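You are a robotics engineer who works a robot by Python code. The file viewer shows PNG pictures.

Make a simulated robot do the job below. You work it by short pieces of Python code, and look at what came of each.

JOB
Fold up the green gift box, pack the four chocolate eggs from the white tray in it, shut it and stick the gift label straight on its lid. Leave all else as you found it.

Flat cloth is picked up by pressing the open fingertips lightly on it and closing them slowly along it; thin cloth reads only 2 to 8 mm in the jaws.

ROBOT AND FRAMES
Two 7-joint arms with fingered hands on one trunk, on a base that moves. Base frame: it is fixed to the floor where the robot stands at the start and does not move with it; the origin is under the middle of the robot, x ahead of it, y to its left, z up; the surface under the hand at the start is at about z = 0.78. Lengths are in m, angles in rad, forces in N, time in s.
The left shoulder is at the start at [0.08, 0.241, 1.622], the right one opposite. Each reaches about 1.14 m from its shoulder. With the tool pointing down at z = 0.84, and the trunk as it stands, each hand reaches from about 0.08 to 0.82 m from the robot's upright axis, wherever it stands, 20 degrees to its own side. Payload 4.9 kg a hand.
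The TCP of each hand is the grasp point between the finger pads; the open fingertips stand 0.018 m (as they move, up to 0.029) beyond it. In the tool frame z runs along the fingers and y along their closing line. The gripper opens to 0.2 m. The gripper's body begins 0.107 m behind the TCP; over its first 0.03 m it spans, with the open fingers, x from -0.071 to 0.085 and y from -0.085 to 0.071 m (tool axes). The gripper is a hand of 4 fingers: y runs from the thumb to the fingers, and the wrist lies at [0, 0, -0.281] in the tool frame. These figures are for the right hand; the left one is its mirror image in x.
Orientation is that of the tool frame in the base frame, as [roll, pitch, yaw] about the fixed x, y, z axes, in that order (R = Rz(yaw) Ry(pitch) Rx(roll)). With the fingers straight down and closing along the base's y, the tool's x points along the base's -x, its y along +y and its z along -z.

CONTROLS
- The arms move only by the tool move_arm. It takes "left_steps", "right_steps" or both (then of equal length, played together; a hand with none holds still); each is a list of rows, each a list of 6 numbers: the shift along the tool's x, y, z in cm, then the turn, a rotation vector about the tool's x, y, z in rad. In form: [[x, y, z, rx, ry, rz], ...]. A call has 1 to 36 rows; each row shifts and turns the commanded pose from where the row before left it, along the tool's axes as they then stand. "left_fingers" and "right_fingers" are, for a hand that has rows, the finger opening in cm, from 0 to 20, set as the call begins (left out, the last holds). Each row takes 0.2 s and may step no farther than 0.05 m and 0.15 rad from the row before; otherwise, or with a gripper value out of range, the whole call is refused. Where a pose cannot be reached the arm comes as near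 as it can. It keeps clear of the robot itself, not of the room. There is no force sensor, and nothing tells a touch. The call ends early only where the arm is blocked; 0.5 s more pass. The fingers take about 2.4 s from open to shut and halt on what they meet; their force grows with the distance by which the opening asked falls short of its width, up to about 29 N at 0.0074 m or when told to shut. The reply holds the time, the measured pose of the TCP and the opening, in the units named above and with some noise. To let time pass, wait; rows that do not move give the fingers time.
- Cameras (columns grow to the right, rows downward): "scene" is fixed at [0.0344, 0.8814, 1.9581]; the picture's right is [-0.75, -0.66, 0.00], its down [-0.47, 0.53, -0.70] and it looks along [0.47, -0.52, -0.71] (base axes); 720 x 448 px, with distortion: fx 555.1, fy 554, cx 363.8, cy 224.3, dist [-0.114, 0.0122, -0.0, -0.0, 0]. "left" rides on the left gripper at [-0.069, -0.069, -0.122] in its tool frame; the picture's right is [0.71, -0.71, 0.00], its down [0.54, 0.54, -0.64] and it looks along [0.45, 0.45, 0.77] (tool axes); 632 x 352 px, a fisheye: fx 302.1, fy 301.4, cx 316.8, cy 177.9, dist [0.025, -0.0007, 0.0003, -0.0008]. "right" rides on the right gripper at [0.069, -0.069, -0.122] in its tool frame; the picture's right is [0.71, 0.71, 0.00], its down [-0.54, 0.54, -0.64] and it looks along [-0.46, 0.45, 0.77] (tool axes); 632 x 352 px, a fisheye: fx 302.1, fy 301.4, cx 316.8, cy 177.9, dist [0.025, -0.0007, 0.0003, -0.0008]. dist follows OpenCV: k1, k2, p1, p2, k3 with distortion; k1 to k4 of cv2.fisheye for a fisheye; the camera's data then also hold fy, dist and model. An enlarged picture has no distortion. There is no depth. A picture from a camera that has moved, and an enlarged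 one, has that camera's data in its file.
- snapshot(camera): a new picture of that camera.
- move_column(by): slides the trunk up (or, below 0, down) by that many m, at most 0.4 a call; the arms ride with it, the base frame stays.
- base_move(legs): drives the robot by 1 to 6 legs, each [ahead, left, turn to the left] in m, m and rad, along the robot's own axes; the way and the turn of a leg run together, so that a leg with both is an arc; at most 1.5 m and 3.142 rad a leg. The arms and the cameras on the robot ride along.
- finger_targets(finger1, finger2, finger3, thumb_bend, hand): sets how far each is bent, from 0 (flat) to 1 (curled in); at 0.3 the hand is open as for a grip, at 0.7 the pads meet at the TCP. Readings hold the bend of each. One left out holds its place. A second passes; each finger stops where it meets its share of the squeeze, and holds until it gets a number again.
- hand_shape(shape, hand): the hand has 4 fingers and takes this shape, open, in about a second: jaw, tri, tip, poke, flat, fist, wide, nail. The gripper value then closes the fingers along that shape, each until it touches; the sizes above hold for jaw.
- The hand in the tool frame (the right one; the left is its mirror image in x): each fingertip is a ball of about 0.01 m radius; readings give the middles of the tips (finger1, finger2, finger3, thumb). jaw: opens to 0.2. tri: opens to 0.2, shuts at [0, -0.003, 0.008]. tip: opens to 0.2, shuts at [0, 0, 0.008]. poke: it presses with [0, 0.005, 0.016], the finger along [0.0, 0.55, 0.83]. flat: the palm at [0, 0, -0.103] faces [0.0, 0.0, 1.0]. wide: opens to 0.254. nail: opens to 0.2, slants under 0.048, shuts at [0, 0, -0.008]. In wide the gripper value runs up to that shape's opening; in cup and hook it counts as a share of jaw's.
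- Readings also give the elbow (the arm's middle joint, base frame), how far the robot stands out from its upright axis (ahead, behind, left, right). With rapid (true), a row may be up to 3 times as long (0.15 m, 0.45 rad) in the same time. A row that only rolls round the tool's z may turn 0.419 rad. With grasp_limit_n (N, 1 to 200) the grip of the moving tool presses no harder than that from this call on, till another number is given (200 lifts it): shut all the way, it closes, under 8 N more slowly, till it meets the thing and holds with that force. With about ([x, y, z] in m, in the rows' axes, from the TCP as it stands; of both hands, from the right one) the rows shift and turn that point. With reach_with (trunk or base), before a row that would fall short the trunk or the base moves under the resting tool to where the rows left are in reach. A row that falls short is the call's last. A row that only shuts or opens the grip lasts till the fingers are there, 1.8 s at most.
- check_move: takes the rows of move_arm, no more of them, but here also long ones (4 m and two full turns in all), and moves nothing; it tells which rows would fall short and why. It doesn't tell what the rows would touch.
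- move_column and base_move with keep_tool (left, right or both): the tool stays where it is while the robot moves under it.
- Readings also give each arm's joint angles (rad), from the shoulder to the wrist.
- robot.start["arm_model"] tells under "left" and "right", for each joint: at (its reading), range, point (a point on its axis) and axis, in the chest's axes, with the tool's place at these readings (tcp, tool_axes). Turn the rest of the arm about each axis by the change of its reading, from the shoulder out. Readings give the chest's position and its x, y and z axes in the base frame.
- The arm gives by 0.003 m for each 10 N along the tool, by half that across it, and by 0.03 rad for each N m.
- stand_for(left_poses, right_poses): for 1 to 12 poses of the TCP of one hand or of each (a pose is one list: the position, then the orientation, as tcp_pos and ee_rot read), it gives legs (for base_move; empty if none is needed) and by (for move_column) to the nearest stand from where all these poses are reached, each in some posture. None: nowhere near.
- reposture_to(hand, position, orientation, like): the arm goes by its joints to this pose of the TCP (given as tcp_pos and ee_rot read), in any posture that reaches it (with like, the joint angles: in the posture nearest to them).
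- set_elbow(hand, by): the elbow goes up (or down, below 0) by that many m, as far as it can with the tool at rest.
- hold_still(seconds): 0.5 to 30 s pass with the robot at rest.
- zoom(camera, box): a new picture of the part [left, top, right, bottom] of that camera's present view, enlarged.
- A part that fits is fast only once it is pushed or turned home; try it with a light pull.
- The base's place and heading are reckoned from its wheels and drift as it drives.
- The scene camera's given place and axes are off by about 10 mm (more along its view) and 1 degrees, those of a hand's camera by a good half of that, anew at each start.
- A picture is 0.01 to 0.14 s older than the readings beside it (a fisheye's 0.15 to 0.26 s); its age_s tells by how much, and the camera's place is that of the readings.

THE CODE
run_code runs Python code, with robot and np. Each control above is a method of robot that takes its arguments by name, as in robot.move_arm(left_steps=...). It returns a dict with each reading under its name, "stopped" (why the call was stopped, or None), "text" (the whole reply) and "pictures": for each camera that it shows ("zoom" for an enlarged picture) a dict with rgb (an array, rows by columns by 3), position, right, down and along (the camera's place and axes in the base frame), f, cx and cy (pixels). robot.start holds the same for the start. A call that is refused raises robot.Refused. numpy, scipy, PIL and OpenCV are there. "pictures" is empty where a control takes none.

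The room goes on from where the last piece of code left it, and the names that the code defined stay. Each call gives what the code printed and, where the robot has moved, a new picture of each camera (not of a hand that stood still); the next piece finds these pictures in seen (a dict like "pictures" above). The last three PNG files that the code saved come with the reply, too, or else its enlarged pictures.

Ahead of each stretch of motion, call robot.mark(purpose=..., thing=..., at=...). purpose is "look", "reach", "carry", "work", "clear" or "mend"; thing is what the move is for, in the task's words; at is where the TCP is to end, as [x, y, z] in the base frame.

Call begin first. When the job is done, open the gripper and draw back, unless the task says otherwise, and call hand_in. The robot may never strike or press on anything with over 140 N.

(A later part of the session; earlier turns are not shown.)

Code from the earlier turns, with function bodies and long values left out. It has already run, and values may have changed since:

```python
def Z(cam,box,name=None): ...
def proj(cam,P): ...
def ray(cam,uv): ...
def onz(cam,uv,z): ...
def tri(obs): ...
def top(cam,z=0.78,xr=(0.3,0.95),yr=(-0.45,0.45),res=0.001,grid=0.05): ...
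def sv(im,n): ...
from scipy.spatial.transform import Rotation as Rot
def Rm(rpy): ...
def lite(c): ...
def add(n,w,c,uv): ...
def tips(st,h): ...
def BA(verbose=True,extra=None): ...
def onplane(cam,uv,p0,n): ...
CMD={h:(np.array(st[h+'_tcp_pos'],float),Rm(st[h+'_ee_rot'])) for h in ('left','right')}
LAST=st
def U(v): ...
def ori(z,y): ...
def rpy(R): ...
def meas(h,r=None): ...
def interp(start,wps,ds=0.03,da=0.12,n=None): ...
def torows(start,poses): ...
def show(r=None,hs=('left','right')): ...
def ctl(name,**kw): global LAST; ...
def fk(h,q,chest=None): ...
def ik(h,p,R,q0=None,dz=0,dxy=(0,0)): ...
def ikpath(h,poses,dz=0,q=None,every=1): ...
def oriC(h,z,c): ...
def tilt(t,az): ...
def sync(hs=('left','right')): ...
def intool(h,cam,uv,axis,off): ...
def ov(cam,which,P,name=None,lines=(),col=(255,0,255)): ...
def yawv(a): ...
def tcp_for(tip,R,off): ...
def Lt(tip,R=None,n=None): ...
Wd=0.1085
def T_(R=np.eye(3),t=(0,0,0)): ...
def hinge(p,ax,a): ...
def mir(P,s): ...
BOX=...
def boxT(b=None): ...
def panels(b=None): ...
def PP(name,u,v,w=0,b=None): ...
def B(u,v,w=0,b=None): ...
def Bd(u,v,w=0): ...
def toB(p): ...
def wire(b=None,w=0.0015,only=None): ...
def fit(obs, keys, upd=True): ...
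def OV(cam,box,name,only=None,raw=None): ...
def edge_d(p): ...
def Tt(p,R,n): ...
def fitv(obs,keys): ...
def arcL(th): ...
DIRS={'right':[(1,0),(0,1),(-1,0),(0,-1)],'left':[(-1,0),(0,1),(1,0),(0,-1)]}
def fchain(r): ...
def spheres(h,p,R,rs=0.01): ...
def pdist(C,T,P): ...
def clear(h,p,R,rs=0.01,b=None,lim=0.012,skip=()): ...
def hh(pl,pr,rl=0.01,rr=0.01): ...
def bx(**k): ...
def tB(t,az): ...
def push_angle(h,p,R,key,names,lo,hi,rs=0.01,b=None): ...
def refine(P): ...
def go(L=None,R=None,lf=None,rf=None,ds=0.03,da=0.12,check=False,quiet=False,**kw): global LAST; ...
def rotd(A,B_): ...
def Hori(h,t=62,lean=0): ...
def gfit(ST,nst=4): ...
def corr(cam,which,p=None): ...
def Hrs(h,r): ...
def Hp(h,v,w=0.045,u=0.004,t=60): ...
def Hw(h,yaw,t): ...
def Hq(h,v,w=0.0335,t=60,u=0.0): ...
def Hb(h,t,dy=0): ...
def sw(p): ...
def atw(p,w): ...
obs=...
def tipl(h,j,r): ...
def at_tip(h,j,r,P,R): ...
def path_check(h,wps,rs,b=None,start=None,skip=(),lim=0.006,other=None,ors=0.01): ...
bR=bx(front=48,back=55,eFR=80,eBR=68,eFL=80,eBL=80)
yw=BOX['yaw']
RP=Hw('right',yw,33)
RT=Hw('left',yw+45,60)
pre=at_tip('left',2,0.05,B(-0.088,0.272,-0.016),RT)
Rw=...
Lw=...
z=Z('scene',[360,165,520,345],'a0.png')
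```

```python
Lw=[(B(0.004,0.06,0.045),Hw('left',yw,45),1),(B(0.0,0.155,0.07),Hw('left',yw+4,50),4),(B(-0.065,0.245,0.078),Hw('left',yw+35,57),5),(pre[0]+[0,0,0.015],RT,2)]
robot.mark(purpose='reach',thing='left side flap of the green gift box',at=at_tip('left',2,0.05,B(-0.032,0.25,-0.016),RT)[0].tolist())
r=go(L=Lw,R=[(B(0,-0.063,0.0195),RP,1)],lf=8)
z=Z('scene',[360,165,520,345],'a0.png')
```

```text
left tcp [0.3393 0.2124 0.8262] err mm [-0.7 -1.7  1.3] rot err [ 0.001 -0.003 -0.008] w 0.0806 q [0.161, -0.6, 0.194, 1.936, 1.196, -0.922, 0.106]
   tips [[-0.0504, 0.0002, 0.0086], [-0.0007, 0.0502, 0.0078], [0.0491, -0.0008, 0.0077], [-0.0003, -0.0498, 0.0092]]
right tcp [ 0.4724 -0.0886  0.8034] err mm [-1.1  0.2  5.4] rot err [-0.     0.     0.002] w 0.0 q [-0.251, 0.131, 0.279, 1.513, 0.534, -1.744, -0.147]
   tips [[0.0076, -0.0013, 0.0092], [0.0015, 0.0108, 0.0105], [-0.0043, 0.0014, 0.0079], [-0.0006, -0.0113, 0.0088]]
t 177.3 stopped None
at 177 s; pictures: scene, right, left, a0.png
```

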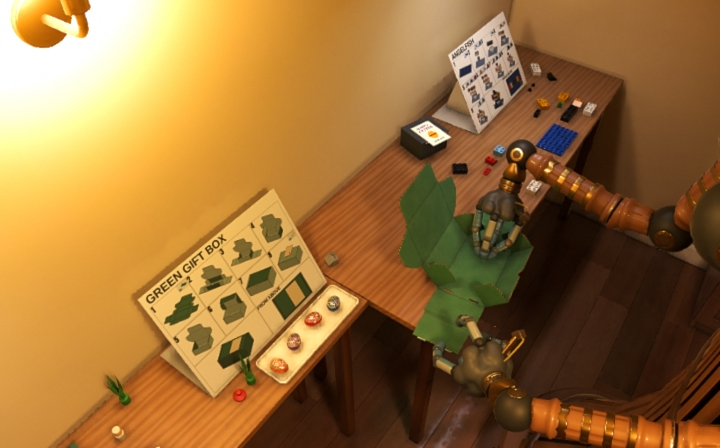

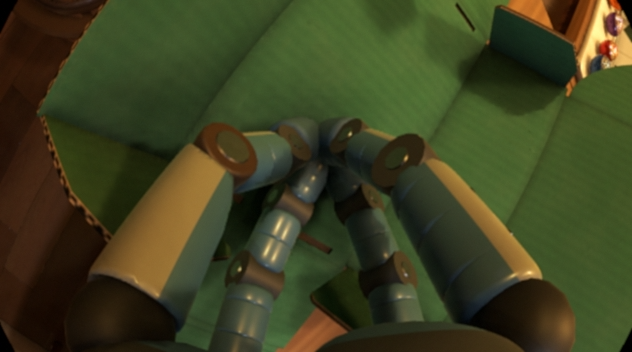

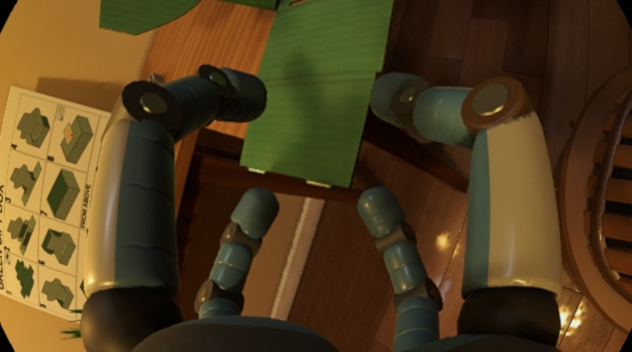

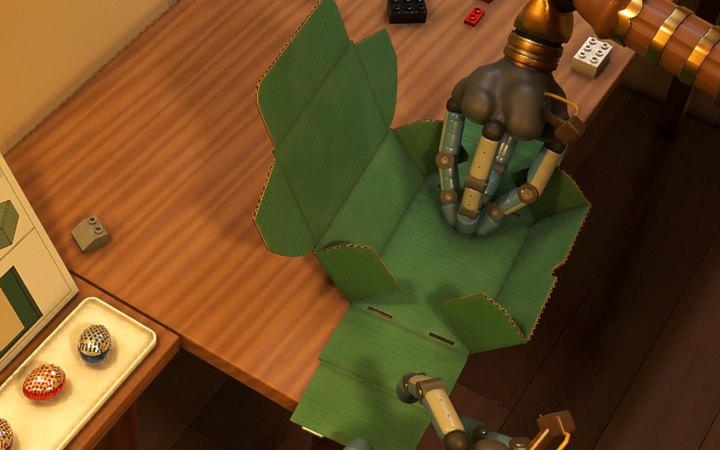

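```python
zl=seen['left']
obs=[('scene',z,(380,313),'base',(0.035,0.102,0.003)),('scene',z,(441.5,339),'base',(-0.035,0.102,0.003)),('scene',z,(589,205),'front',(-0.1425,-0.1052)),('scene',z,(528,341),'front',(-0.1425,0.1052)),
('scene',z,(391,129),'back',(0.143,-0.1052)),('scene',z,(315,251),'back',(0.143,0.1052)),('scene',z,(444,303),'eFL',(-0.073,0.165)),('scene',z,(484,294),'eFL',(-0.126,0.167)),
('scene',z,(396,283),'eBL',(0.073,0.165)),('scene',z,(371,248),'eBL',(0.126,0.167)),('scene',z,(351,43),'lid',(0.275,-0.0975)),('scene',z,(275,150),'lid',(0.275,0.0975)),('scene',z,(320,357),'sL',(0.0675,0.187)),('scene',z,(290,419),'bL',(0.06,0.269)),
('left',zl,(349,187),'bL',(-0.06,0.269)),('left',zl,(240,164),'bL',(0.06,0.269)),('scene',z,(467,158),'eBR',(0.073,-0.165)),('scene',z,(527,206),'eFR',(-0.073,-0.165))]
BOX.update(front=45,back=55,eFL=80,eBL=80,eFR=80,eBR=65)
fit(obs,['x','y','yaw','front','back','eBL','eFL','lid','eBR','eFR'])
ov(z,'scene',[],'a.png',wire()); ov(zl,'left',[],'c.png',wire())
for h in ('left','right'): print(toB(meas(h)[0]),np.round([toB(t) for t in tips(LAST,h)],4))
print(edge_d(B(0,0)),[round(edge_d(B(-0.06,v)),4) for v in (-0.26,-0.18,0.18,0.26)])
```

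```text
{'x': 0.459, 'y': -0.0293, 'yaw': 11.9616, 'front': 45.5099, 'back': 46.1679, 'eBL': 98.7572, 'eFL': 97.8116, 'lid': 17.1518, 'eBR': 80.1574, 'eFR': 121.1036} res mm [  3.   -2.9   3.   -2.3   6.7   1.3   1.3   1.4   2.9   0.1  -1.2  -0.2   3.4   3.    2.4   1.7  -0.9   0.5  -3.   -2.2   2.1  -4.4  -2.4  -1.    0.6  -1.5
   1.9  -2.   -0.5   3.7   1.3   2.1   1.9   0.8 -20.4   0.2]
[-0.06696038  0.26127416  0.0477    ] [[-0.0446  0.2376  0.0871]
 [-0.0255  0.2905  0.0446]
 [-0.0796  0.2738  0.0013]
 [-0.0977  0.2213  0.0432]]
[ 0.00086557 -0.06077592  0.0249    ] [[-0.0002 -0.0494  0.0213]
 [ 0.0118 -0.054   0.0169]
 [ 0.0023 -0.0601  0.0159]
 [-0.0103 -0.0562  0.0172]]
0.028680625508941245 [np.float64(-0.0027), np.float64(-0.0114), np.float64(-0.0506), np.float64(-0.0593)]
at 177 s; pictures: a.png, c.png
```

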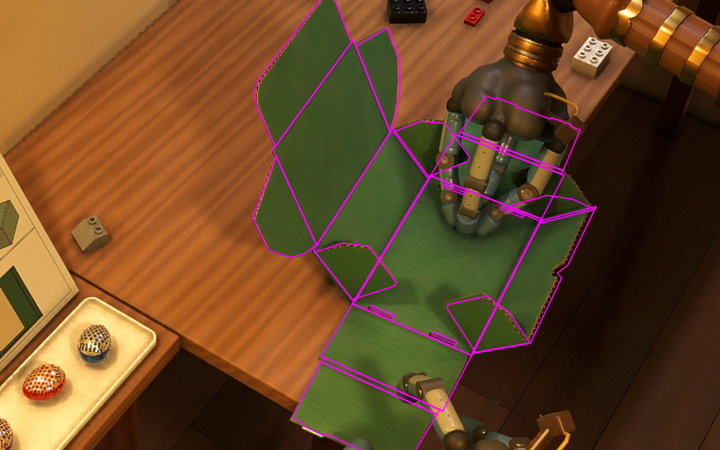

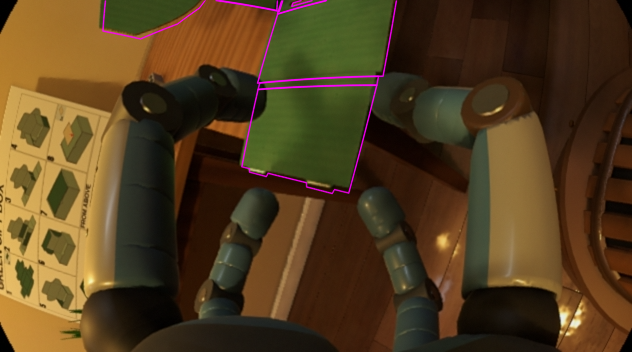

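```python
fit(obs[:-1],['x','y','yaw','front','back','eBL','eFL','lid','eBR']); BOX['eFR']=100
ov(z,'scene',[],'a.png',wire())
yw=BOX['yaw']
def Fori(h,t,lean=0,b=None):
    # jaw rolled 45 deg, camera on the inner side, pointing inward with tilt t; lean>0 leans the hand toward the robot
    y0=(b or BOX)['yaw']; s=1 if h=='left' else -1
    R=oriC(h,tilt(t,y0-90*s),tilt(t+90,y0-90*s))
    return Rot.from_rotvec(-np.deg2rad(lean)*yawv(y0+90)).as_matrix()@R
def flapP(sg,s,d,u,off=0.0115):
    s=np.deg2rad(s); return B(u,sg*(Wd+d*np.cos(s)+off*np.sin(s)),0.0015+d*np.sin(s)-off*np.cos(s))
def slerp(R0,R1,t): return R0@Rot.from_rotvec(t*Rot.from_matrix(R0.T@R1).as_rotvec()).as_matrix()
RT=Hw('left',yw+45,60); RF=Fori('left',60)
print(np.rad2deg(np.linalg.norm(Rot.from_matrix(RT.T@RF).as_rotvec())),np.round([toB(B(0,0,0)+RF@tipl('left',j,0.05)) for j in range(4)],3))
SS=[5,14,25,37,49,61,72,82,91,99,106,112,117]
Ts=np.interp(SS,[0,61,117],[0,0.0,1]); 
arc=[at_tip('left',2,0.05,flapP(1,s,0.139,-0.032),slerp(RT,RF,t))+(1,) for s,t in zip(SS,Ts)]
q=None
for s,w in zip(SS,arc):
    q,e1,_,el=ik('left',w[0],w[1],q); b=bx(sL=s)
    C,r_,N=spheres('left',w[0],w[1],0.05); dd=pdist(C,*panels(b)['bL'])-r_
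    print(s,np.round(toB(w[0]),3),np.round(q,2),{f:round(1000*min(d for d,n in zip(dd,N) if n.startswith(f))) for f in ('f1','f2','f3','f4')},{k:v for k,v in clear('left',w[0],w[1],0.05,b,0.008).items() if k!='bL'},hh(w[:2],meas('right'),0.05,0.01))
ins=[at_tip('left',2,0.05,B(-0.07,0.268,-0.021),RT)+(1,),at_tip('left',2,0.05,B(-0.032,0.2475,-0.021),RT)+(2,)]
for w in ins: print(clear('left',w[0],w[1],0.05,None,0.02))
go(L=ins+arc,check=True)
```

```text
{'x': 0.4619, 'y': -0.0274, 'yaw': 12.773, 'front': 46.1934, 'back': 49.4561, 'eBL': 101.8407, 'eFL': 99.5825, 'lid': 14.6184, 'eBR': 75.7271} res mm [ 0.5 -2.4  0.9 -2.5  1.5 -1.5 -0.9 -0.3  0.6 -0.6 -0.9  0.4  1.5  1.9  0.3 -0.3 -0.6  1.2 -0.4 -1.5  1.1 -5.  -1.3 -0.3 -1.  -0.2  1.4 -0.1 -0.1  4.1  1.1
  4.3 -0.5 -0.1]
44.124382315082954 [[ 0.035 -0.025  0.027]
 [ 0.035  0.011 -0.035]
 [-0.035  0.011 -0.035]
 [-0.035 -0.025  0.027]]
5 [-0.019  0.235  0.05 ] [ 0.18 -0.52  0.11  1.91  1.08 -0.86  0.23] {'f1': 65, 'f2': 18, 'f3': -7, 'f4': 24} {} (224, 'f4.2', 'f1.1')
14 [-0.019  0.233  0.071] [ 0.18 -0.53  0.11  1.97  1.04 -0.88  0.29] {'f1': 69, 'f2': 14, 'f3': -3, 'f4': 31} {} (221, 'f4.2', 'f1.0')
25 [-0.019  0.227  0.097] [ 0.19 -0.54  0.09  2.04  0.99 -0.9   0.36] {'f1': 69, 'f2': 10, 'f3': -1, 'f4': 38} {} (213, 'f4.2', 'f1.0')
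37 [-0.019  0.214  0.123] [ 0.19 -0.55  0.06  2.11  0.93 -0.92  0.44] {'f1': 66, 'f2': 8, 'f3': -1, 'f4': 42} {} (202, 'f4.2', 'f1.0')
49 [-0.019  0.196  0.146] [ 0.2  -0.56  0.01  2.17  0.86 -0.93  0.52] {'f1': 62, 'f2': 8, 'f3': -1, 'f4': 44} {} (189, 'f4.2', 'f1.0')
61 [-0.019  0.173  0.165] [ 0.21 -0.56 -0.05  2.21  0.78 -0.93  0.59] {'f1': 59, 'f2': 10, 'f3': -1, 'f4': 40} {} (170, 'f4.2', 'cam')
72 [-0.014  0.151  0.176] [ 0.2  -0.47 -0.06  2.21  0.77 -1.11  0.73] {'f1': 53, 'f2': 8, 'f3': -1, 'f4': 36} {} (150, 'f4.2', 'cam')
82 [-0.01   0.129  0.182] [ 0.19 -0.38 -0.06  2.18  0.8  -1.25  0.83] {'f1': 47, 'f2': 9, 'f3': -1, 'f4': 34} {} (132, 'f4.2', 'cam')
91 [-0.006  0.107  0.183] [ 0.18 -0.3  -0.07  2.13  0.84 -1.35  0.91] {'f1': 43, 'f2': 10, 'f3': -1, 'f4': 31} {} (115, 'f4.2', 'cam')
99 [-0.003  0.088  0.181] [ 0.18 -0.23 -0.09  2.06  0.88 -1.42  0.97] {'f1': 40, 'f2': 9, 'f3': -1, 'f4': 31} {} (100, 'f4.2', 'cam')
106 [-0.     0.071  0.177] [ 0.17 -0.17 -0.1   1.99  0.93 -1.46  1.01] {'f1': 38, 'f2': 6, 'f3': -1, 'f4': 31} {} (87, 'f4.2', 'cam')
112 [0.002 0.057 0.171] [ 0.16 -0.13 -0.11  1.92  0.97 -1.5   1.03] {'f1': 36, 'f2': 3, 'f3': -1, 'f4': 33} {} (76, 'f4.2', 'cam')
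117 [0.003 0.045 0.165] [ 0.16 -0.09 -0.12  1.86  1.01 -1.52  1.05] {'f1': 34, 'f2': -1, 'f3': -1, 'f4': 34} {} (68, 'f4.2', 'cam')
{'bL': (12, 'f3.2')}
{'sL': (10, 'f4.2'), 'aL': (8, 'f4.2'), 'bL': (2, 'f3.1'), 'table': (12, 'f2.2')}
17 rows; every row is in reach
left fingertips at the last pose, as now bent (base frame): [[0.493, 0.0, 0.97], [0.485, 0.035, 0.908], [0.416, 0.02, 0.908], [0.424, -0.015, 0.969]]
at 177 s; pictures: scene, a.png
```

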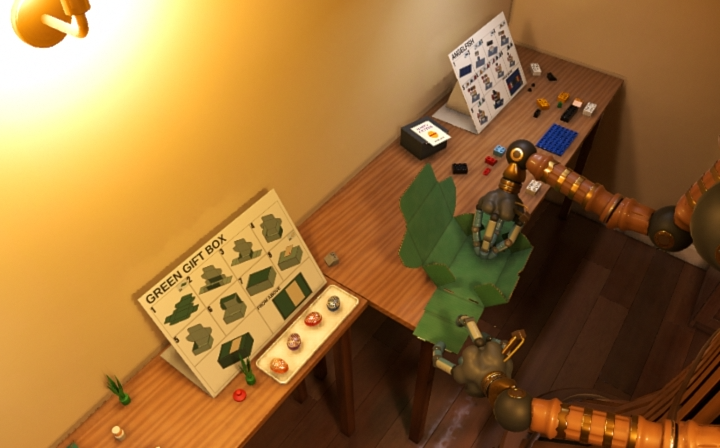

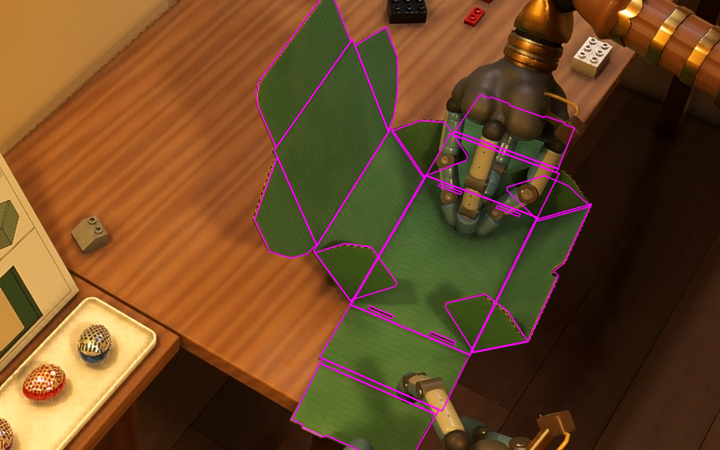

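```python
arc=[at_tip('left',2,0.05,flapP(1,s,0.142,-0.032),slerp(RT,RF,t))+(1,) for s,t in zip(SS,Ts)]
ins=[at_tip('left',2,0.05,B(-0.07,0.270,-0.021),RT)+(1,),at_tip('left',2,0.05,B(-0.032,0.2505,-0.021),RT)+(2,)]
robot.mark(purpose='work',thing='left side flap of the green gift box',at=arc[-1][0].tolist())
r=go(L=ins+arc)
z=Z('scene',[360,165,520,345],'a0.png')
```

```text
left tcp [0.4532 0.0166 0.9464] err mm [-2.3  0.6 -0.1] rot err [ 0.005 -0.003 -0.003] w 0.0805 q [0.108, -0.099, -0.072, 1.885, 1.009, -1.52, 1.056]
   tips [[-0.0504, 0.0002, 0.0086], [-0.0007, 0.0502, 0.0078], [0.0491, 0.0005, 0.0081], [-0.0003, -0.0498, 0.0092]]
t 181.3 stopped None
at 181 s; pictures: scene, left, a0.png
```

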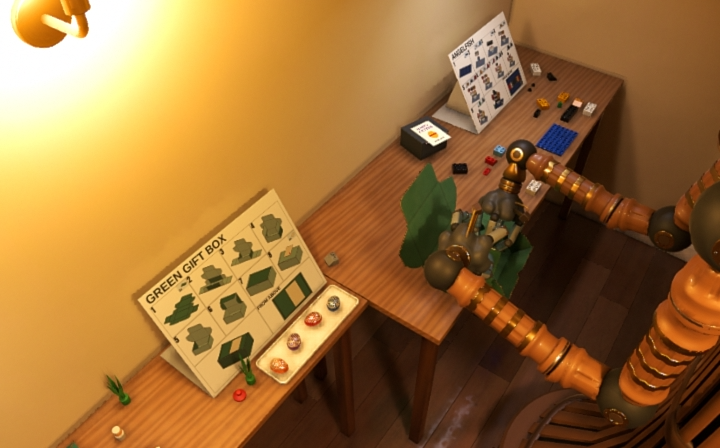

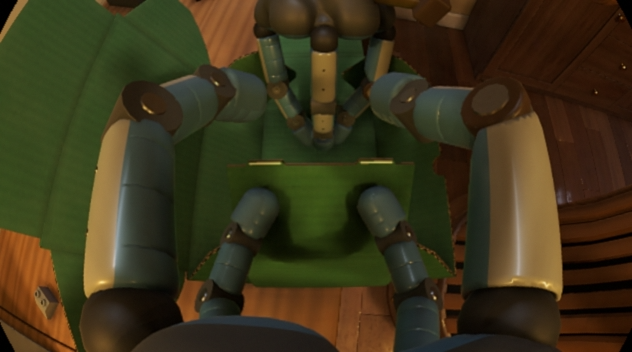

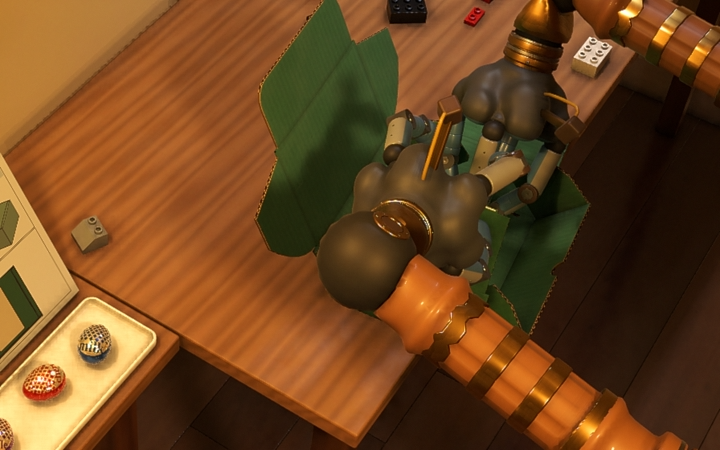

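```python
BOX['sL']=117
zl=Z('left',[170,100,470,320]); zr=robot.snapshot(camera='right')['pictures']['right']
ov(zl,'left',[],'a.png',wire()); sv(zl['rgb'],'b.png'); ov(zr,'right',[],'c.png',wire())
```

```text
at 181 s; pictures: a.png, b.png, c.png
```

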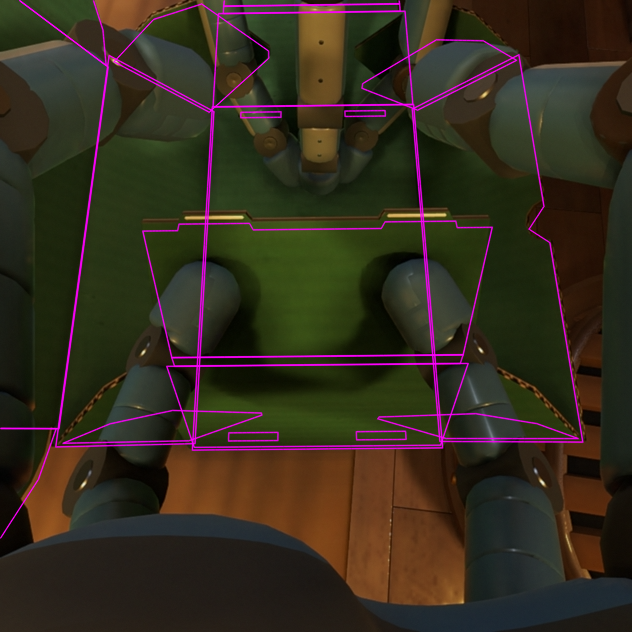

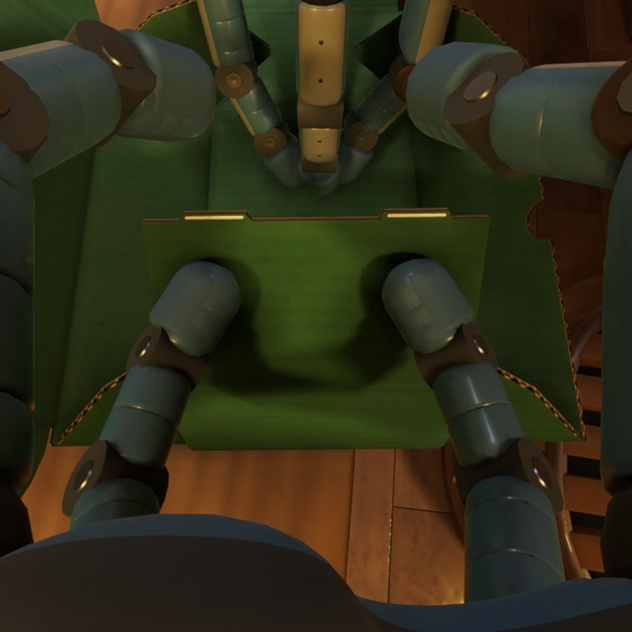

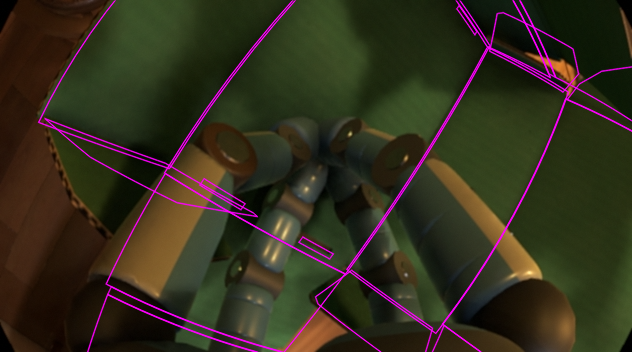

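```python
w1=[(flapP(1,s,d,0.002,0.0195),Fori('left',t),1) for s,d,t in ((123,0.158,59),(128,0.146,56),(132,0.139,52),(135,0.136,48))]+[(B(0.002,0.019,0.094),Fori('left',42),1),(B(0.002,0.015,0.078),Fori('left',36),1)]
for w in w1: print(np.round(toB(w[0]),3),hh(w[:2],meas('right'),0.0175,0.01),clear('left',w[0],w[1],0.0175,None,0.01,skip=('bL','aL','sL','eFL','eBL')))
robot.mark(purpose='work',thing='inner wall of the left side of the green gift box',at=B(0.002,0.01,0.045).tolist())
r=go(L=w1,lf=1.5)
zl=Z('left',[130,60,510,330],'b.png'); z=Z('scene',[400,190,520,310],'a0.png'); zr=robot.snapshot(camera='right')['pictures']['right']; sv(zr['rgb'],'c.png')
```

```text
[0.002 0.039 0.145] (67, 'f4.2', 'f1.0') {}
[0.002 0.034 0.129] (54, 'f4.2', 'f1.0') {}
[0.002 0.03  0.118] (45, 'f4.2', 'f1.0') {}
[0.002 0.026 0.111] (38, 'f4.2', 'f1.0') {}
[0.002 0.019 0.094] (26, 'f4.2', 'f1.0') {}
[0.002 0.015 0.078] (23, 'f4.2', 'f1.1') {}
left tcp [ 0.4604 -0.0131  0.8575] err mm [-0.1 -0.8  1. ] rot err [ 0.009 -0.007 -0.005] w 0.0181 q [-0.016, -0.03, -0.192, 1.806, 0.552, -1.494, 1.244]
   tips [[-0.0103, -0.0016, 0.0028], [0.0002, 0.0111, 0.0032], [0.0094, -0.0005, 0.0027], [-0.0003, -0.0123, 0.0052]]
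t 183.0 stopped None
at 183 s; pictures: scene, left, b.png, a0.png, c.png
```

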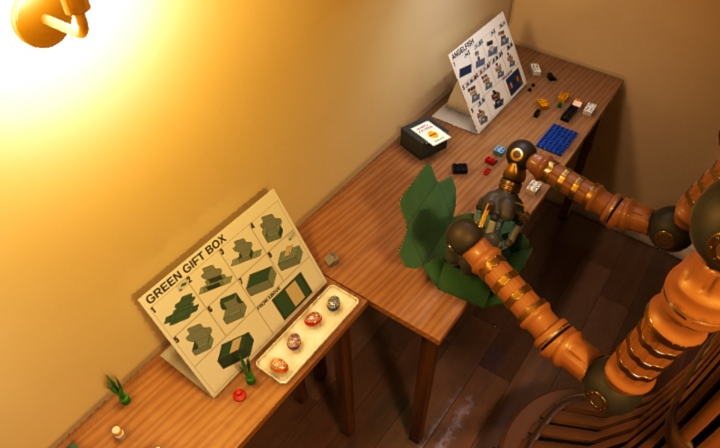

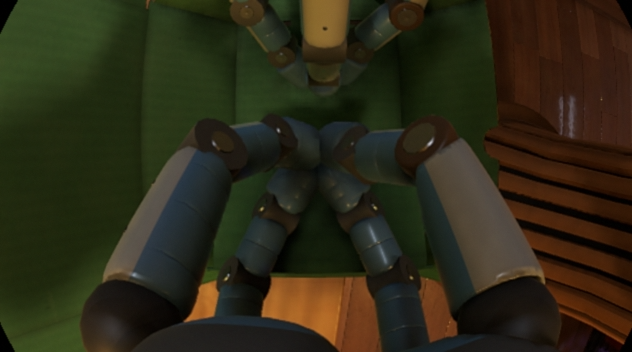

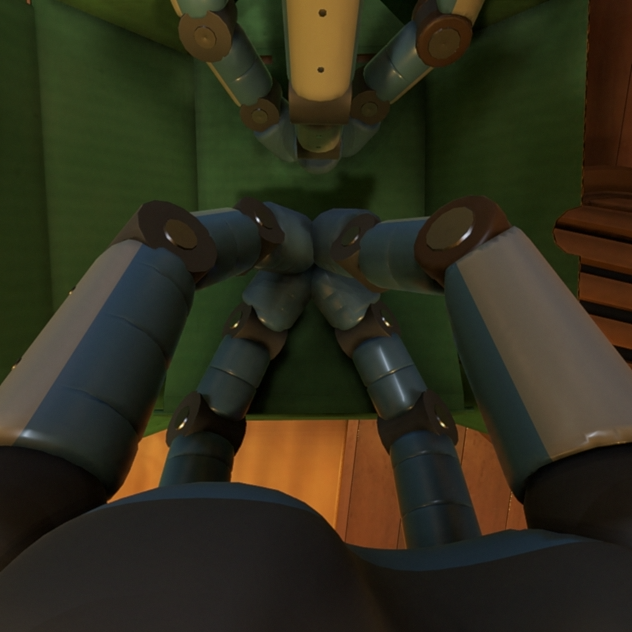

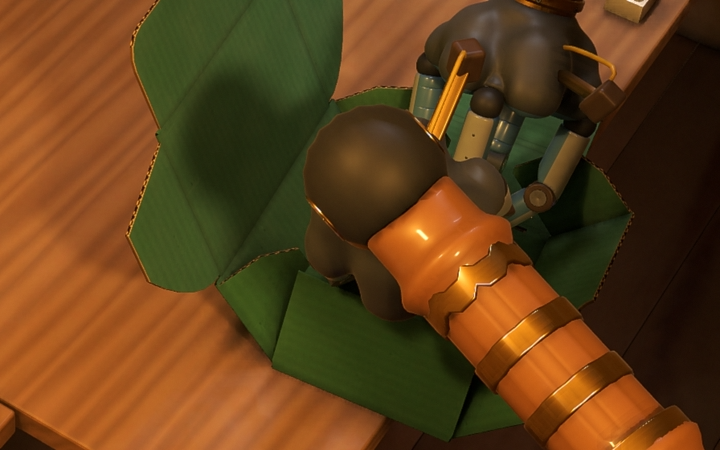

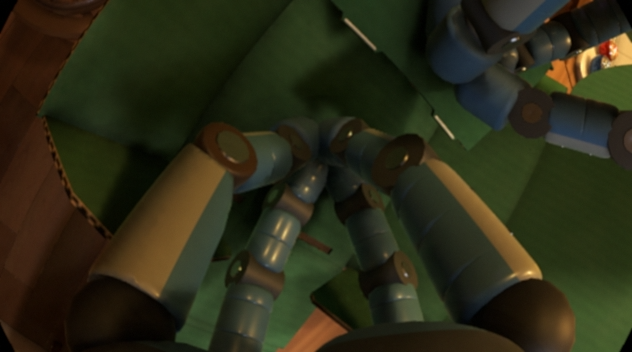

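```python
obs=[('scene',z,(272,367),'sL',(0.0675,0.1085,-0.0015)),('scene',z,(451,440),'sL',(-0.0675,0.1085,-0.0015)),('scene',z,(298,272),'sL',(0.0675,0.187,-0.0015)),('scene',z,(216,284),'back',(0.143,0.1052)),('scene',z,(634,216),'front',(-0.1425,-0.1052)),('scene',z,(334,101),'back',(0.143,-0.1052)),
('right',zr,(360,35),'bL',(-0.035,0.272,0)),('right',zr,(444,128),'bL',(0.035,0.272,0)),('right',zr,(467,148),'bL',(0.06,0.269,-0.0015)),('right',zr,(316,245),'base',(0.035,-0.102,0.003)),('right',zr,(42,115),'front',(-0.1425,-0.1052))]
BOX.update(sL=125,aL=0,bL=45)
fit(obs,['x','y','yaw','front','back','sL','bL'])
ov(z,'scene',[],'a.png',wire()); ov(zr,'right',[],'c.png',wire()); ov(zl,'left',[],'d.png',wire())
for h in ('left','right'): print(toB(meas(h)[0]),np.round([toB(t) for t in tips(LAST,h)],4))
print([np.round(toB(PP('bL',0,v)),4) for v in (0.1937,0.272)])
```

```text
{'x': 0.461, 'y': -0.0261, 'yaw': 12.6552, 'front': 45.1244, 'back': 48.8912, 'sL': 118.7209, 'bL': 88.5297} res mm [-1.3 -0.1 -0.8  1.9  2.3 -2.3  0.5  1.1  0.2 -0.3 -0.3 -0.2  0.7 -0.2 -0.4 -1.3  0.6  0.8  0.8  1.2 -0.8  0.1]
[0.00226763 0.0128152  0.079     ] [[ 0.0084  0.0043  0.0817]
 [ 0.0101  0.0174  0.0718]
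 [-0.0047  0.0164  0.0731]
 [-0.0063  0.0026  0.0799]]
[-0.00258662 -0.06357719  0.0249    ] [[-0.0035 -0.0522  0.0213]
 [ 0.0084 -0.057   0.0169]
 [-0.0012 -0.0629  0.0159]
 [-0.0137 -0.0589  0.0172]]
[array([0.    , 0.0676, 0.0762]), array([ 0.    , -0.0021,  0.0404])]
at 183 s; pictures: a.png, c.png, d.png
```

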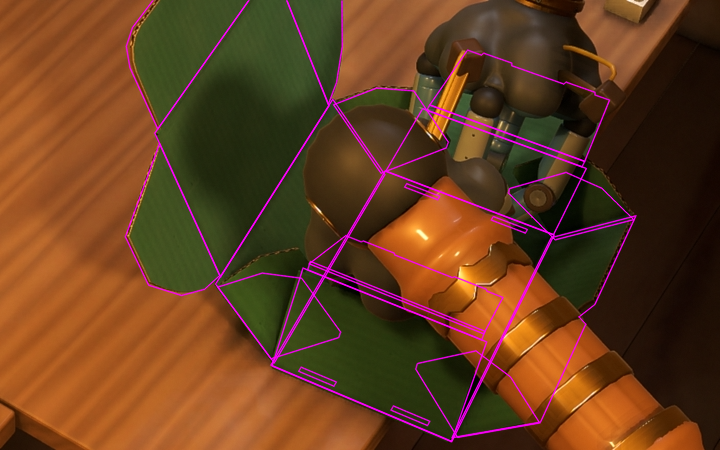

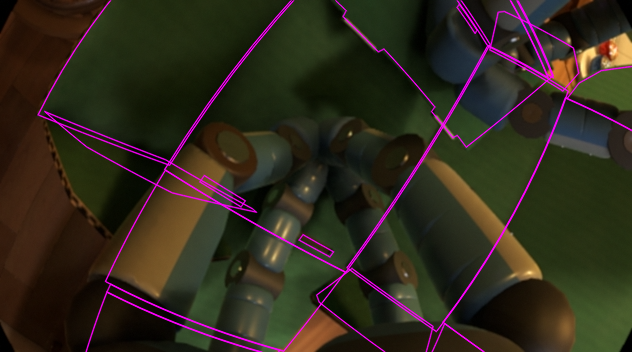

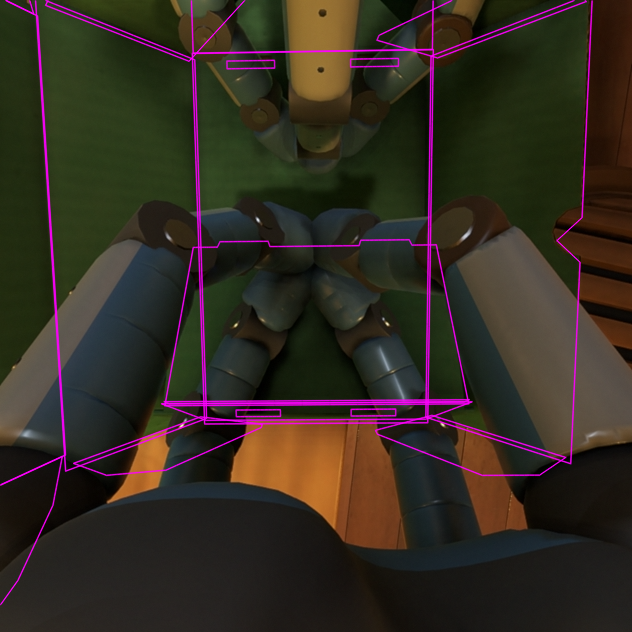

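```python
yw=BOX['yaw']
def Fin(h,v,w,r,t,u=0.0,lean=0):
    # pose that puts the middle of the inner (upper) pair of tips at B(u,v,w)
    R=Fori(h,t,lean); m=(tipl(h,0,r)+tipl(h,3,r))/2
    return (B(u,v,w)-R@m,R)
Lw=[Fin('left',v,w,r,t)+(1,) for v,w,r,t in ((0.008,0.102,0.02,38),(0.028,0.122,0.028,42),(0.055,0.134,0.036,46),(0.085,0.141,0.044,49),(0.115,0.141,0.053,51),(0.143,0.137,0.053,52),(0.168,0.132,0.053,52))]
pr,Rr=CMD['right']
Rw=[(pr,Rr,5),(B(-0.001,-0.088,0.062),Hw('right',yw,33),2),(B(0,-0.128,0.098),Hw('right',yw,36),2),(B(0,-0.175,0.07),Hw('right',yw,52),3)]
path_check('right',Rw[1:],0.01,bx(sL=60,bL=42))
go(L=Lw,R=Rw,check=True)
robot.mark(purpose='reach',thing='front and back walls of the green gift box',at=B(0,-0.09,0.03).tolist())
r=go(L=Lw,R=Rw,lf=8.6)
r=ctl('finger_targets',hand='right',finger1=0.53,finger2=0.15,finger3=1.0,thumb_bend=0.15); show(r,('right',)); print(r['right_bend'])
z=Z('scene',[380,165,520,315],'a0.png')
```

```text
0 [-0.001 -0.076  0.041] [-0.23  0.15  0.29  1.52  0.53 -1.79 -0.17]  {'eBR': (3, 'f2.0'), 'eFR': (-9, 'f4.1')} 
1 [-0.001 -0.088  0.062] [-0.21  0.17  0.29  1.55  0.52 -1.86 -0.18]  {'eFR': (6, 'f4.1')} 
2 [-0.    -0.108  0.08 ] [-0.18  0.19  0.32  1.56  0.54 -1.92 -0.2 ]  {} 
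3 [-0.    -0.128  0.098] [-0.15  0.21  0.34  1.56  0.55 -1.97 -0.23]  {} 
4 [ 0.    -0.144  0.089] [-0.1   0.24  0.37  1.47  0.6  -1.98 -0.3 ]  {} 
5 [ 0.    -0.159  0.079] [ 0.01  0.28  0.32  1.35  0.67 -1.99 -0.35]  {} 
6 [ 0.    -0.175  0.07 ] [ 0.12  0.32  0.25  1.22  0.73 -1.99 -0.42]  {} 
12 rows; every row is in reach
left fingertips at the last pose, as now bent (base frame): [[0.424, 0.161, 0.89], [0.423, 0.17, 0.877], [0.409, 0.167, 0.878], [0.41, 0.156, 0.888]]
right fingertips at the last pose, as now bent (base frame): [[0.494, -0.184, 0.851], [0.507, -0.184, 0.845], [0.498, -0.192, 0.841], [0.486, -0.191, 0.845]]
left tcp [0.4168 0.1647 0.8825] err mm [-0.9 -1.9 -3.5] rot err [ 0.007 -0.006 -0.001] w 0.086 q [0.23, -0.124, 0.112, 1.831, 0.929, -1.742, 0.813]
   tips [[-0.0525, -0.0002, 0.0077], [0.0, 0.0524, 0.0074], [0.0526, 0.0004, 0.0086], [-0.0009, -0.0525, 0.0084]]
right tcp [ 0.4993 -0.1946  0.8496] err mm [-0.   2.2  1.1] rot err [-0.006  0.003  0.003] w 0.0 q [0.035, 0.314, 0.361, 1.248, 0.688, -2.014, -0.426]
   tips [[0.0076, -0.0013, 0.0092], [0.0015, 0.0108, 0.0105], [-0.006, 0.0012, 0.0077], [-0.0006, -0.0113, 0.0088]]
t 186.6 stopped None
right tcp [ 0.4989 -0.1945  0.8495] err mm [-0.4  2.3  1. ] rot err [-0.006  0.003  0.003] w 0.0738 q [0.035, 0.312, 0.361, 1.248, 0.688, -2.014, -0.424]
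   tips [[0.0313, 0.0008, 0.0122], [-0.0001, 0.0481, 0.0198], [0.0177, 0.0, -0.0105], [-0.0006, -0.0833, 0.0177]]
t 187.8 stopped None
[0.6, 0.52, 0.82, 0.57]
at 188 s; pictures: scene, right, left, a0.png
```

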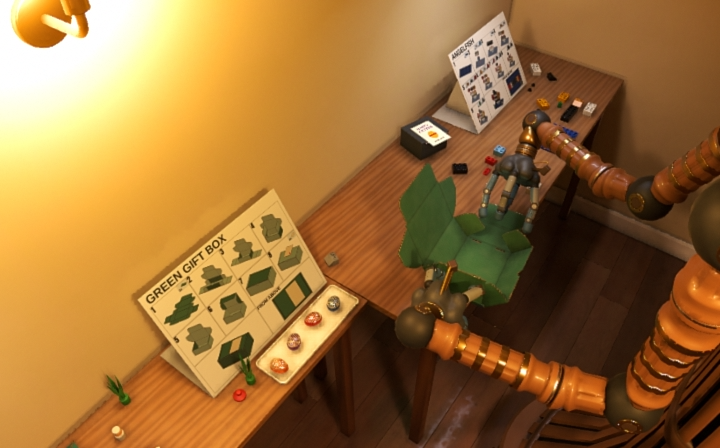

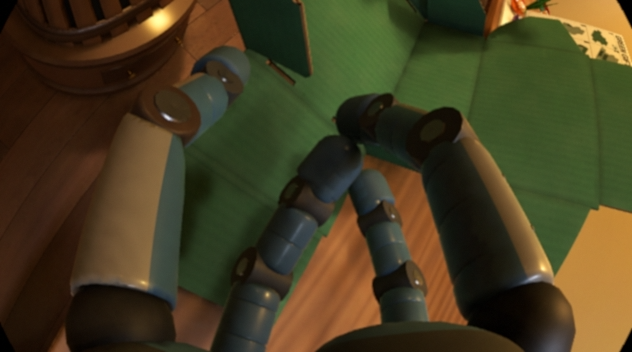

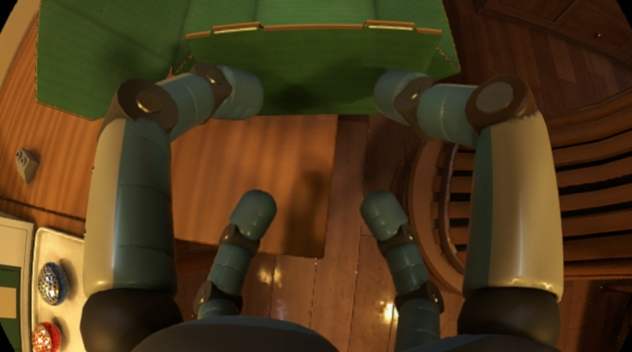

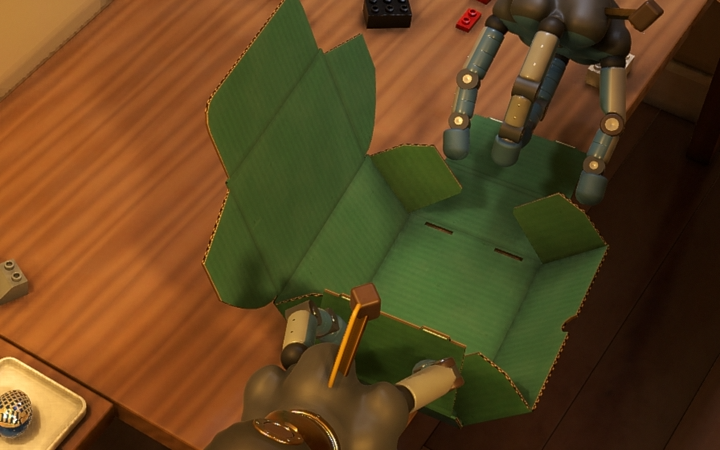

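```python
zl=seen['left']
obs=[('scene',z,(439,228),'base',(0.035,-0.102,0.003)),('scene',z,(508.5,254.5),'base',(-0.035,-0.102,0.003)),('scene',z,(607,246),'front',(-0.1425,-0.1052)),('scene',z,(532,408),'front',(-0.1425,0.1052)),
('scene',z,(368,155),'back',(0.143,-0.1052)),('scene',z,(275,303),'back',(0.143,0.1052)),('scene',z,(514,210),'eFR',(-0.073,-0.165)),('scene',z,(561,194),'eFR',(-0.126,-0.167)),
('scene',z,(463,190),'eBR',(0.073,-0.165)),('scene',z,(433,145),'eBR',(0.126,-0.167)),('scene',z,(322,52),'lid',(0.275,-0.0975)),('scene',z,(227,180),'lid',(0.275,0.0975)),
('scene',z,(437,334),'bL',(-0.035,0.272,0)),('scene',z,(339,294),'bL',(0.035,0.272,0)),('scene',z,(462,422),'sL',(-0.0675,0.1085,-0.0015)),
('left',zl,(237,26),'bL',(0.035,0.272,0)),('left',zl,(391,24),'bL',(-0.035,0.272,0))]
BOX.update(sL=65,aL=22,bL=22,eFR=90)
fit(obs,['x','y','yaw','front','back','eFR','eBR','lid','sL','bL'])
ov(z,'scene',[],'a.png',wire()); zl2=Z('left',[130,0,500,200],'b.png'); ov(zl2,'left',[],'c.png',wire())
yw=BOX['yaw']
for dz in (0,0.04):
  for v,w,t in ((-0.15,0.032,57),(-0.088,0.029,57),(-0.088,0.045,60),(-0.088,0.045,66),(-0.088,0.04,63)):
    q,e1,e2,_=ik('right',B(0,v,w),Hw('right',yw,t),None,dz); print(dz,v,w,t,np.round(q,2),round(e1,4),round(e2,3))
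```

```text
{'x': 0.4617, 'y': -0.0267, 'yaw': 12.5496, 'front': 46.7629, 'back': 49.0497, 'eFR': 77.188, 'eBR': 73.7085, 'lid': 15.227, 'sL': 77.4053, 'bL': -27.0743} res mm [ 0.3 -1.9  0.4 -1.9  0.5 -0.8 -1.2  1.5  0.9 -0.2  0.  -0.6  1.5  0.6 -0.9 -0.  -3.3 -1.2 -0.   0.4 -0.2 -5.   0.  -0.  -1.7 -4.2 11.2  1.3 -1.1  6.2 -4.6
  3.5  0.4  3.1]
0 -0.15 0.032 57 [ 0.04  0.35  0.37  1.05  0.71 -1.93 -0.51] 0.0 0.0
0 -0.088 0.029 57 [-0.07  0.27  0.35  1.14  0.8  -1.86 -0.42] 0.0 0.0
0 -0.088 0.045 60 [-0.07  0.28  0.37  1.15  0.84 -1.9  -0.41] 0.0 0.0
0 -0.088 0.045 66 [-0.04  0.32  0.4   1.03  0.87 -1.93 -0.47] 0.0 0.0
0 -0.088 0.04 63 [-0.05  0.3   0.39  1.07  0.85 -1.91 -0.45] 0.0 0.0
0.04 -0.15 0.032 57 [ 0.08  0.39  0.36  0.88  0.67 -1.85 -0.61] 0.0 0.0
0.04 -0.088 0.029 57 [-0.05  0.31  0.36  0.99  0.76 -1.79 -0.52] 0.0 0.0
0.04 -0.088 0.045 60 [-0.04  0.31  0.37  0.99  0.79 -1.83 -0.51] 0.0 0.0
0.04 -0.088 0.045 66 [-0.01  0.37  0.4   0.84  0.81 -1.86 -0.59] 0.0 0.0
0.04 -0.088 0.04 63 [-0.02  0.35  0.39  0.9   0.8  -1.84 -0.56] 0.0 0.0
at 188 s; pictures: a.png, b.png, c.png
```

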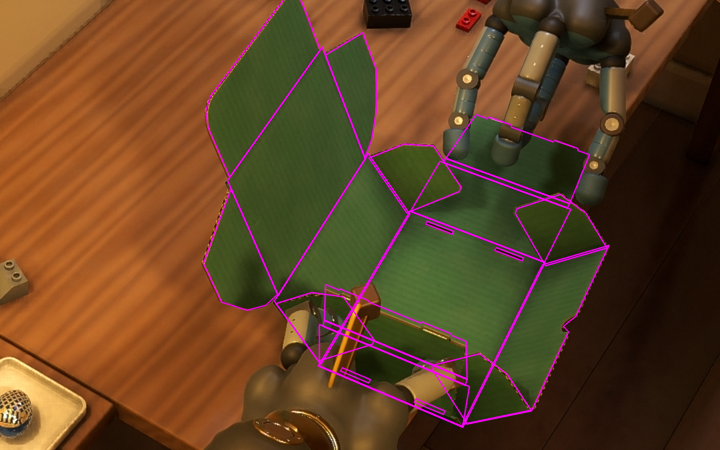

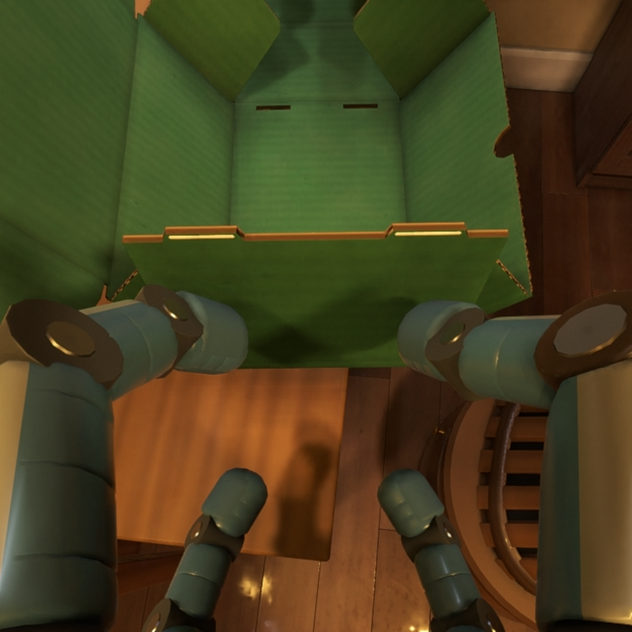

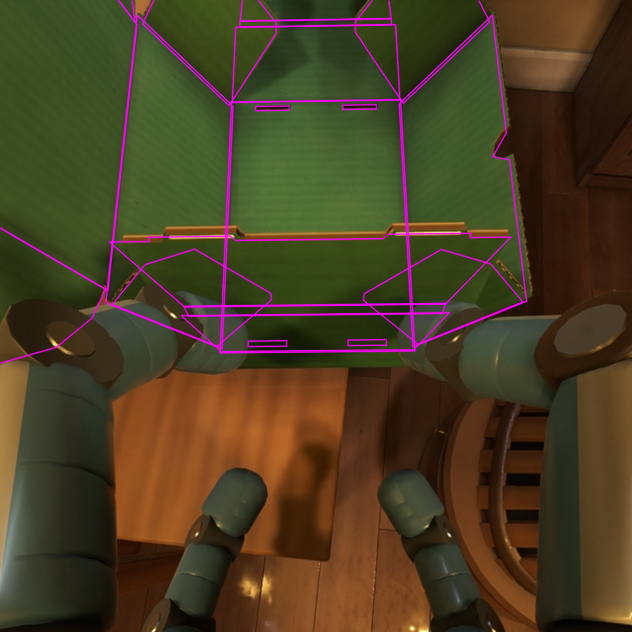

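```python
BOX.update(sL=60,aL=15,bL=15)
obs2=obs[:12]+[obs[12],obs[14],('left',zl2,(203,232),'bL',(0.035,0.272,0)),('left',zl2,(429,229),'bL',(-0.035,0.272,0)),('left',zl2,(322,367),'sL',(0,0.187,-0.0015)),('left',zl2,(273,107),'base',(0.035,-0.102,0.003)),('left',zl2,(360,106),'base',(-0.035,-0.102,0.003))]
fit(obs2,['x','y','yaw','front','back','eFR','eBR','lid','sL','bL']); yw=BOX['yaw']
r=go(R=[(B(0,-0.165,0.05),Hw('right',yw,55),3),(B(0,-0.15,0.036),Hw('right',yw,58),4)]); print(r['right_bend'])
z=Z('scene',[400,165,520,265],'a0.png')
```

```text
{'x': 0.4605, 'y': -0.0265, 'yaw': 12.7895, 'front': 47.4796, 'back': 48.7732, 'eFR': 76.6286, 'eBR': 73.146, 'lid': 15.3698, 'sL': 60.5054, 'bL': 19.4131} res mm [ 0.8 -1.3  1.  -1.4  0.7 -1.2 -0.2  1.4  0.9  0.7  0.8  0.6  1.7  0.9 -1.1 -0.4 -3.  -1.2  0.   0.6 -0.5 -4.   0.4  1.3  1.5 -4.4  0.4  7.1 -0.8  1.9 -0.
  1.6 -1.9  0.2 -0.5 -0.7  0.2 -1.4]
right tcp [ 0.491  -0.1696  0.8178] err mm [-2.7  3.2  3.3] rot err [-0.009 -0.     0.005] w 0.1348 q [0.033, 0.328, 0.37, 1.089, 0.733, -1.955, -0.497]
   tips [[0.0517, 0.0008, 0.0084], [-0.0003, 0.1152, 0.0073], [0.0273, -0.0003, -0.0409], [0.0002, -0.1408, -0.0082]]
t 189.7 stopped None
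[0.53, 0.27, 0.94, 0.16]
at 190 s; pictures: scene, right, a0.png
```

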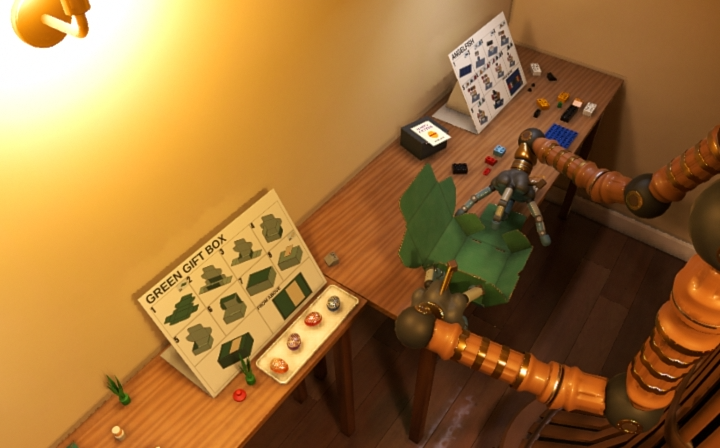

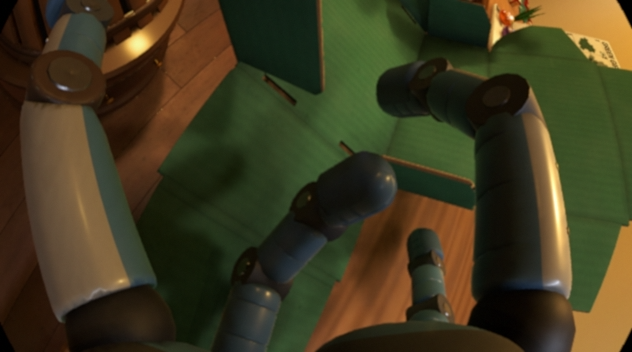

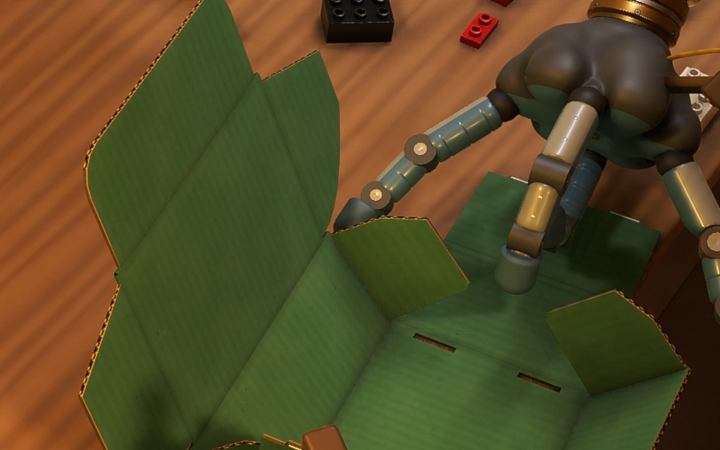

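```python
c=corr(seen['right'],'right'); p,R=meas('right')
def tool_hit(uv,y=-0.0095):
    o=R.T@(c['position']-p); d=R.T@ray(c,np.array(uv,float)); d=np.ravel(d); t=(y-o[1])/d[1]; return np.round(o+t*d,4)
for nm,pts in dict(b94=[(248,265),(305,203)],b82=[(243,265),(290,193)],b70=[(238,268),(283,203)]).items(): print(nm,[tool_hit(x) for x in pts])
zz=Z('right',[190,130,420,352],'a.png')
print(toB(p))
```

```text
b94 [array([-0.0427, -0.0095, -0.0434]), array([-0.0044, -0.0095, -0.0289])]
b82 [array([-0.0476, -0.0095, -0.0413]), array([-0.0156, -0.0095, -0.0139])]
b70 [array([-0.0521, -0.0095, -0.0411]), array([-0.0204, -0.0095, -0.0174])]
[-0.00193916 -0.14625476  0.0393    ]
at 190 s; pictures: a.png
```

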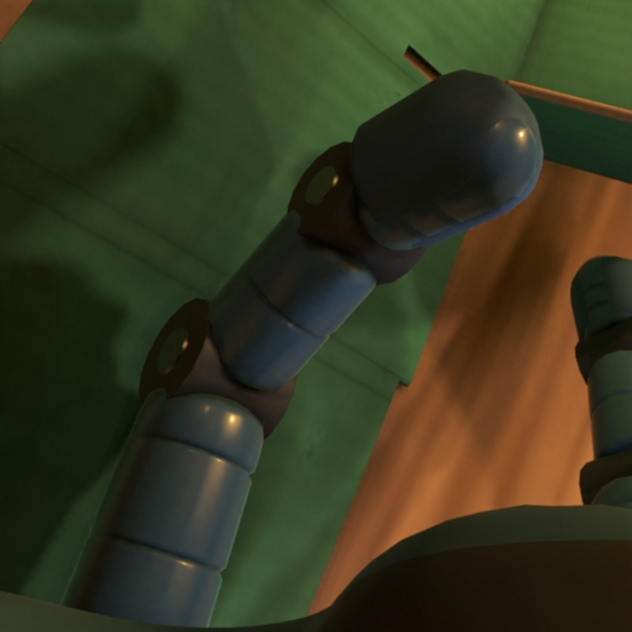

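```python
RH=Hw('right',yw,65)
robot.mark(purpose='work',thing='front and back walls of the green gift box',at=B(0,-0.096,0.03).tolist())
r=go(R=[(B(0.001,-0.125,0.037),Hw('right',yw,62),2),(B(0.001,-0.096,0.034),RH,2),(B(0.001,-0.096,0.0255),RH,1)]); print(r['right_bend'],toB(meas('right')[0]))
z=Z('scene',[400,165,520,265],'a0.png')
```

```text
right tcp [ 0.4805 -0.1186  0.8064] err mm [-2.2  1.3  2.4] rot err [-0.01   0.001  0.003] w 0.1348 q [-0.028, 0.319, 0.384, 1.004, 0.843, -1.906, -0.496]
   tips [[0.0517, 0.0008, 0.0084], [-0.0001, 0.1316, -0.0047], [0.0264, 0.0003, -0.058], [0.0002, -0.1408, -0.0082]]
t 191.2 stopped None
[0.53, 0.15, 1.0, 0.16] [-0.00088881 -0.09419569  0.0279    ]
at 191 s; pictures: scene, right, a0.png
```

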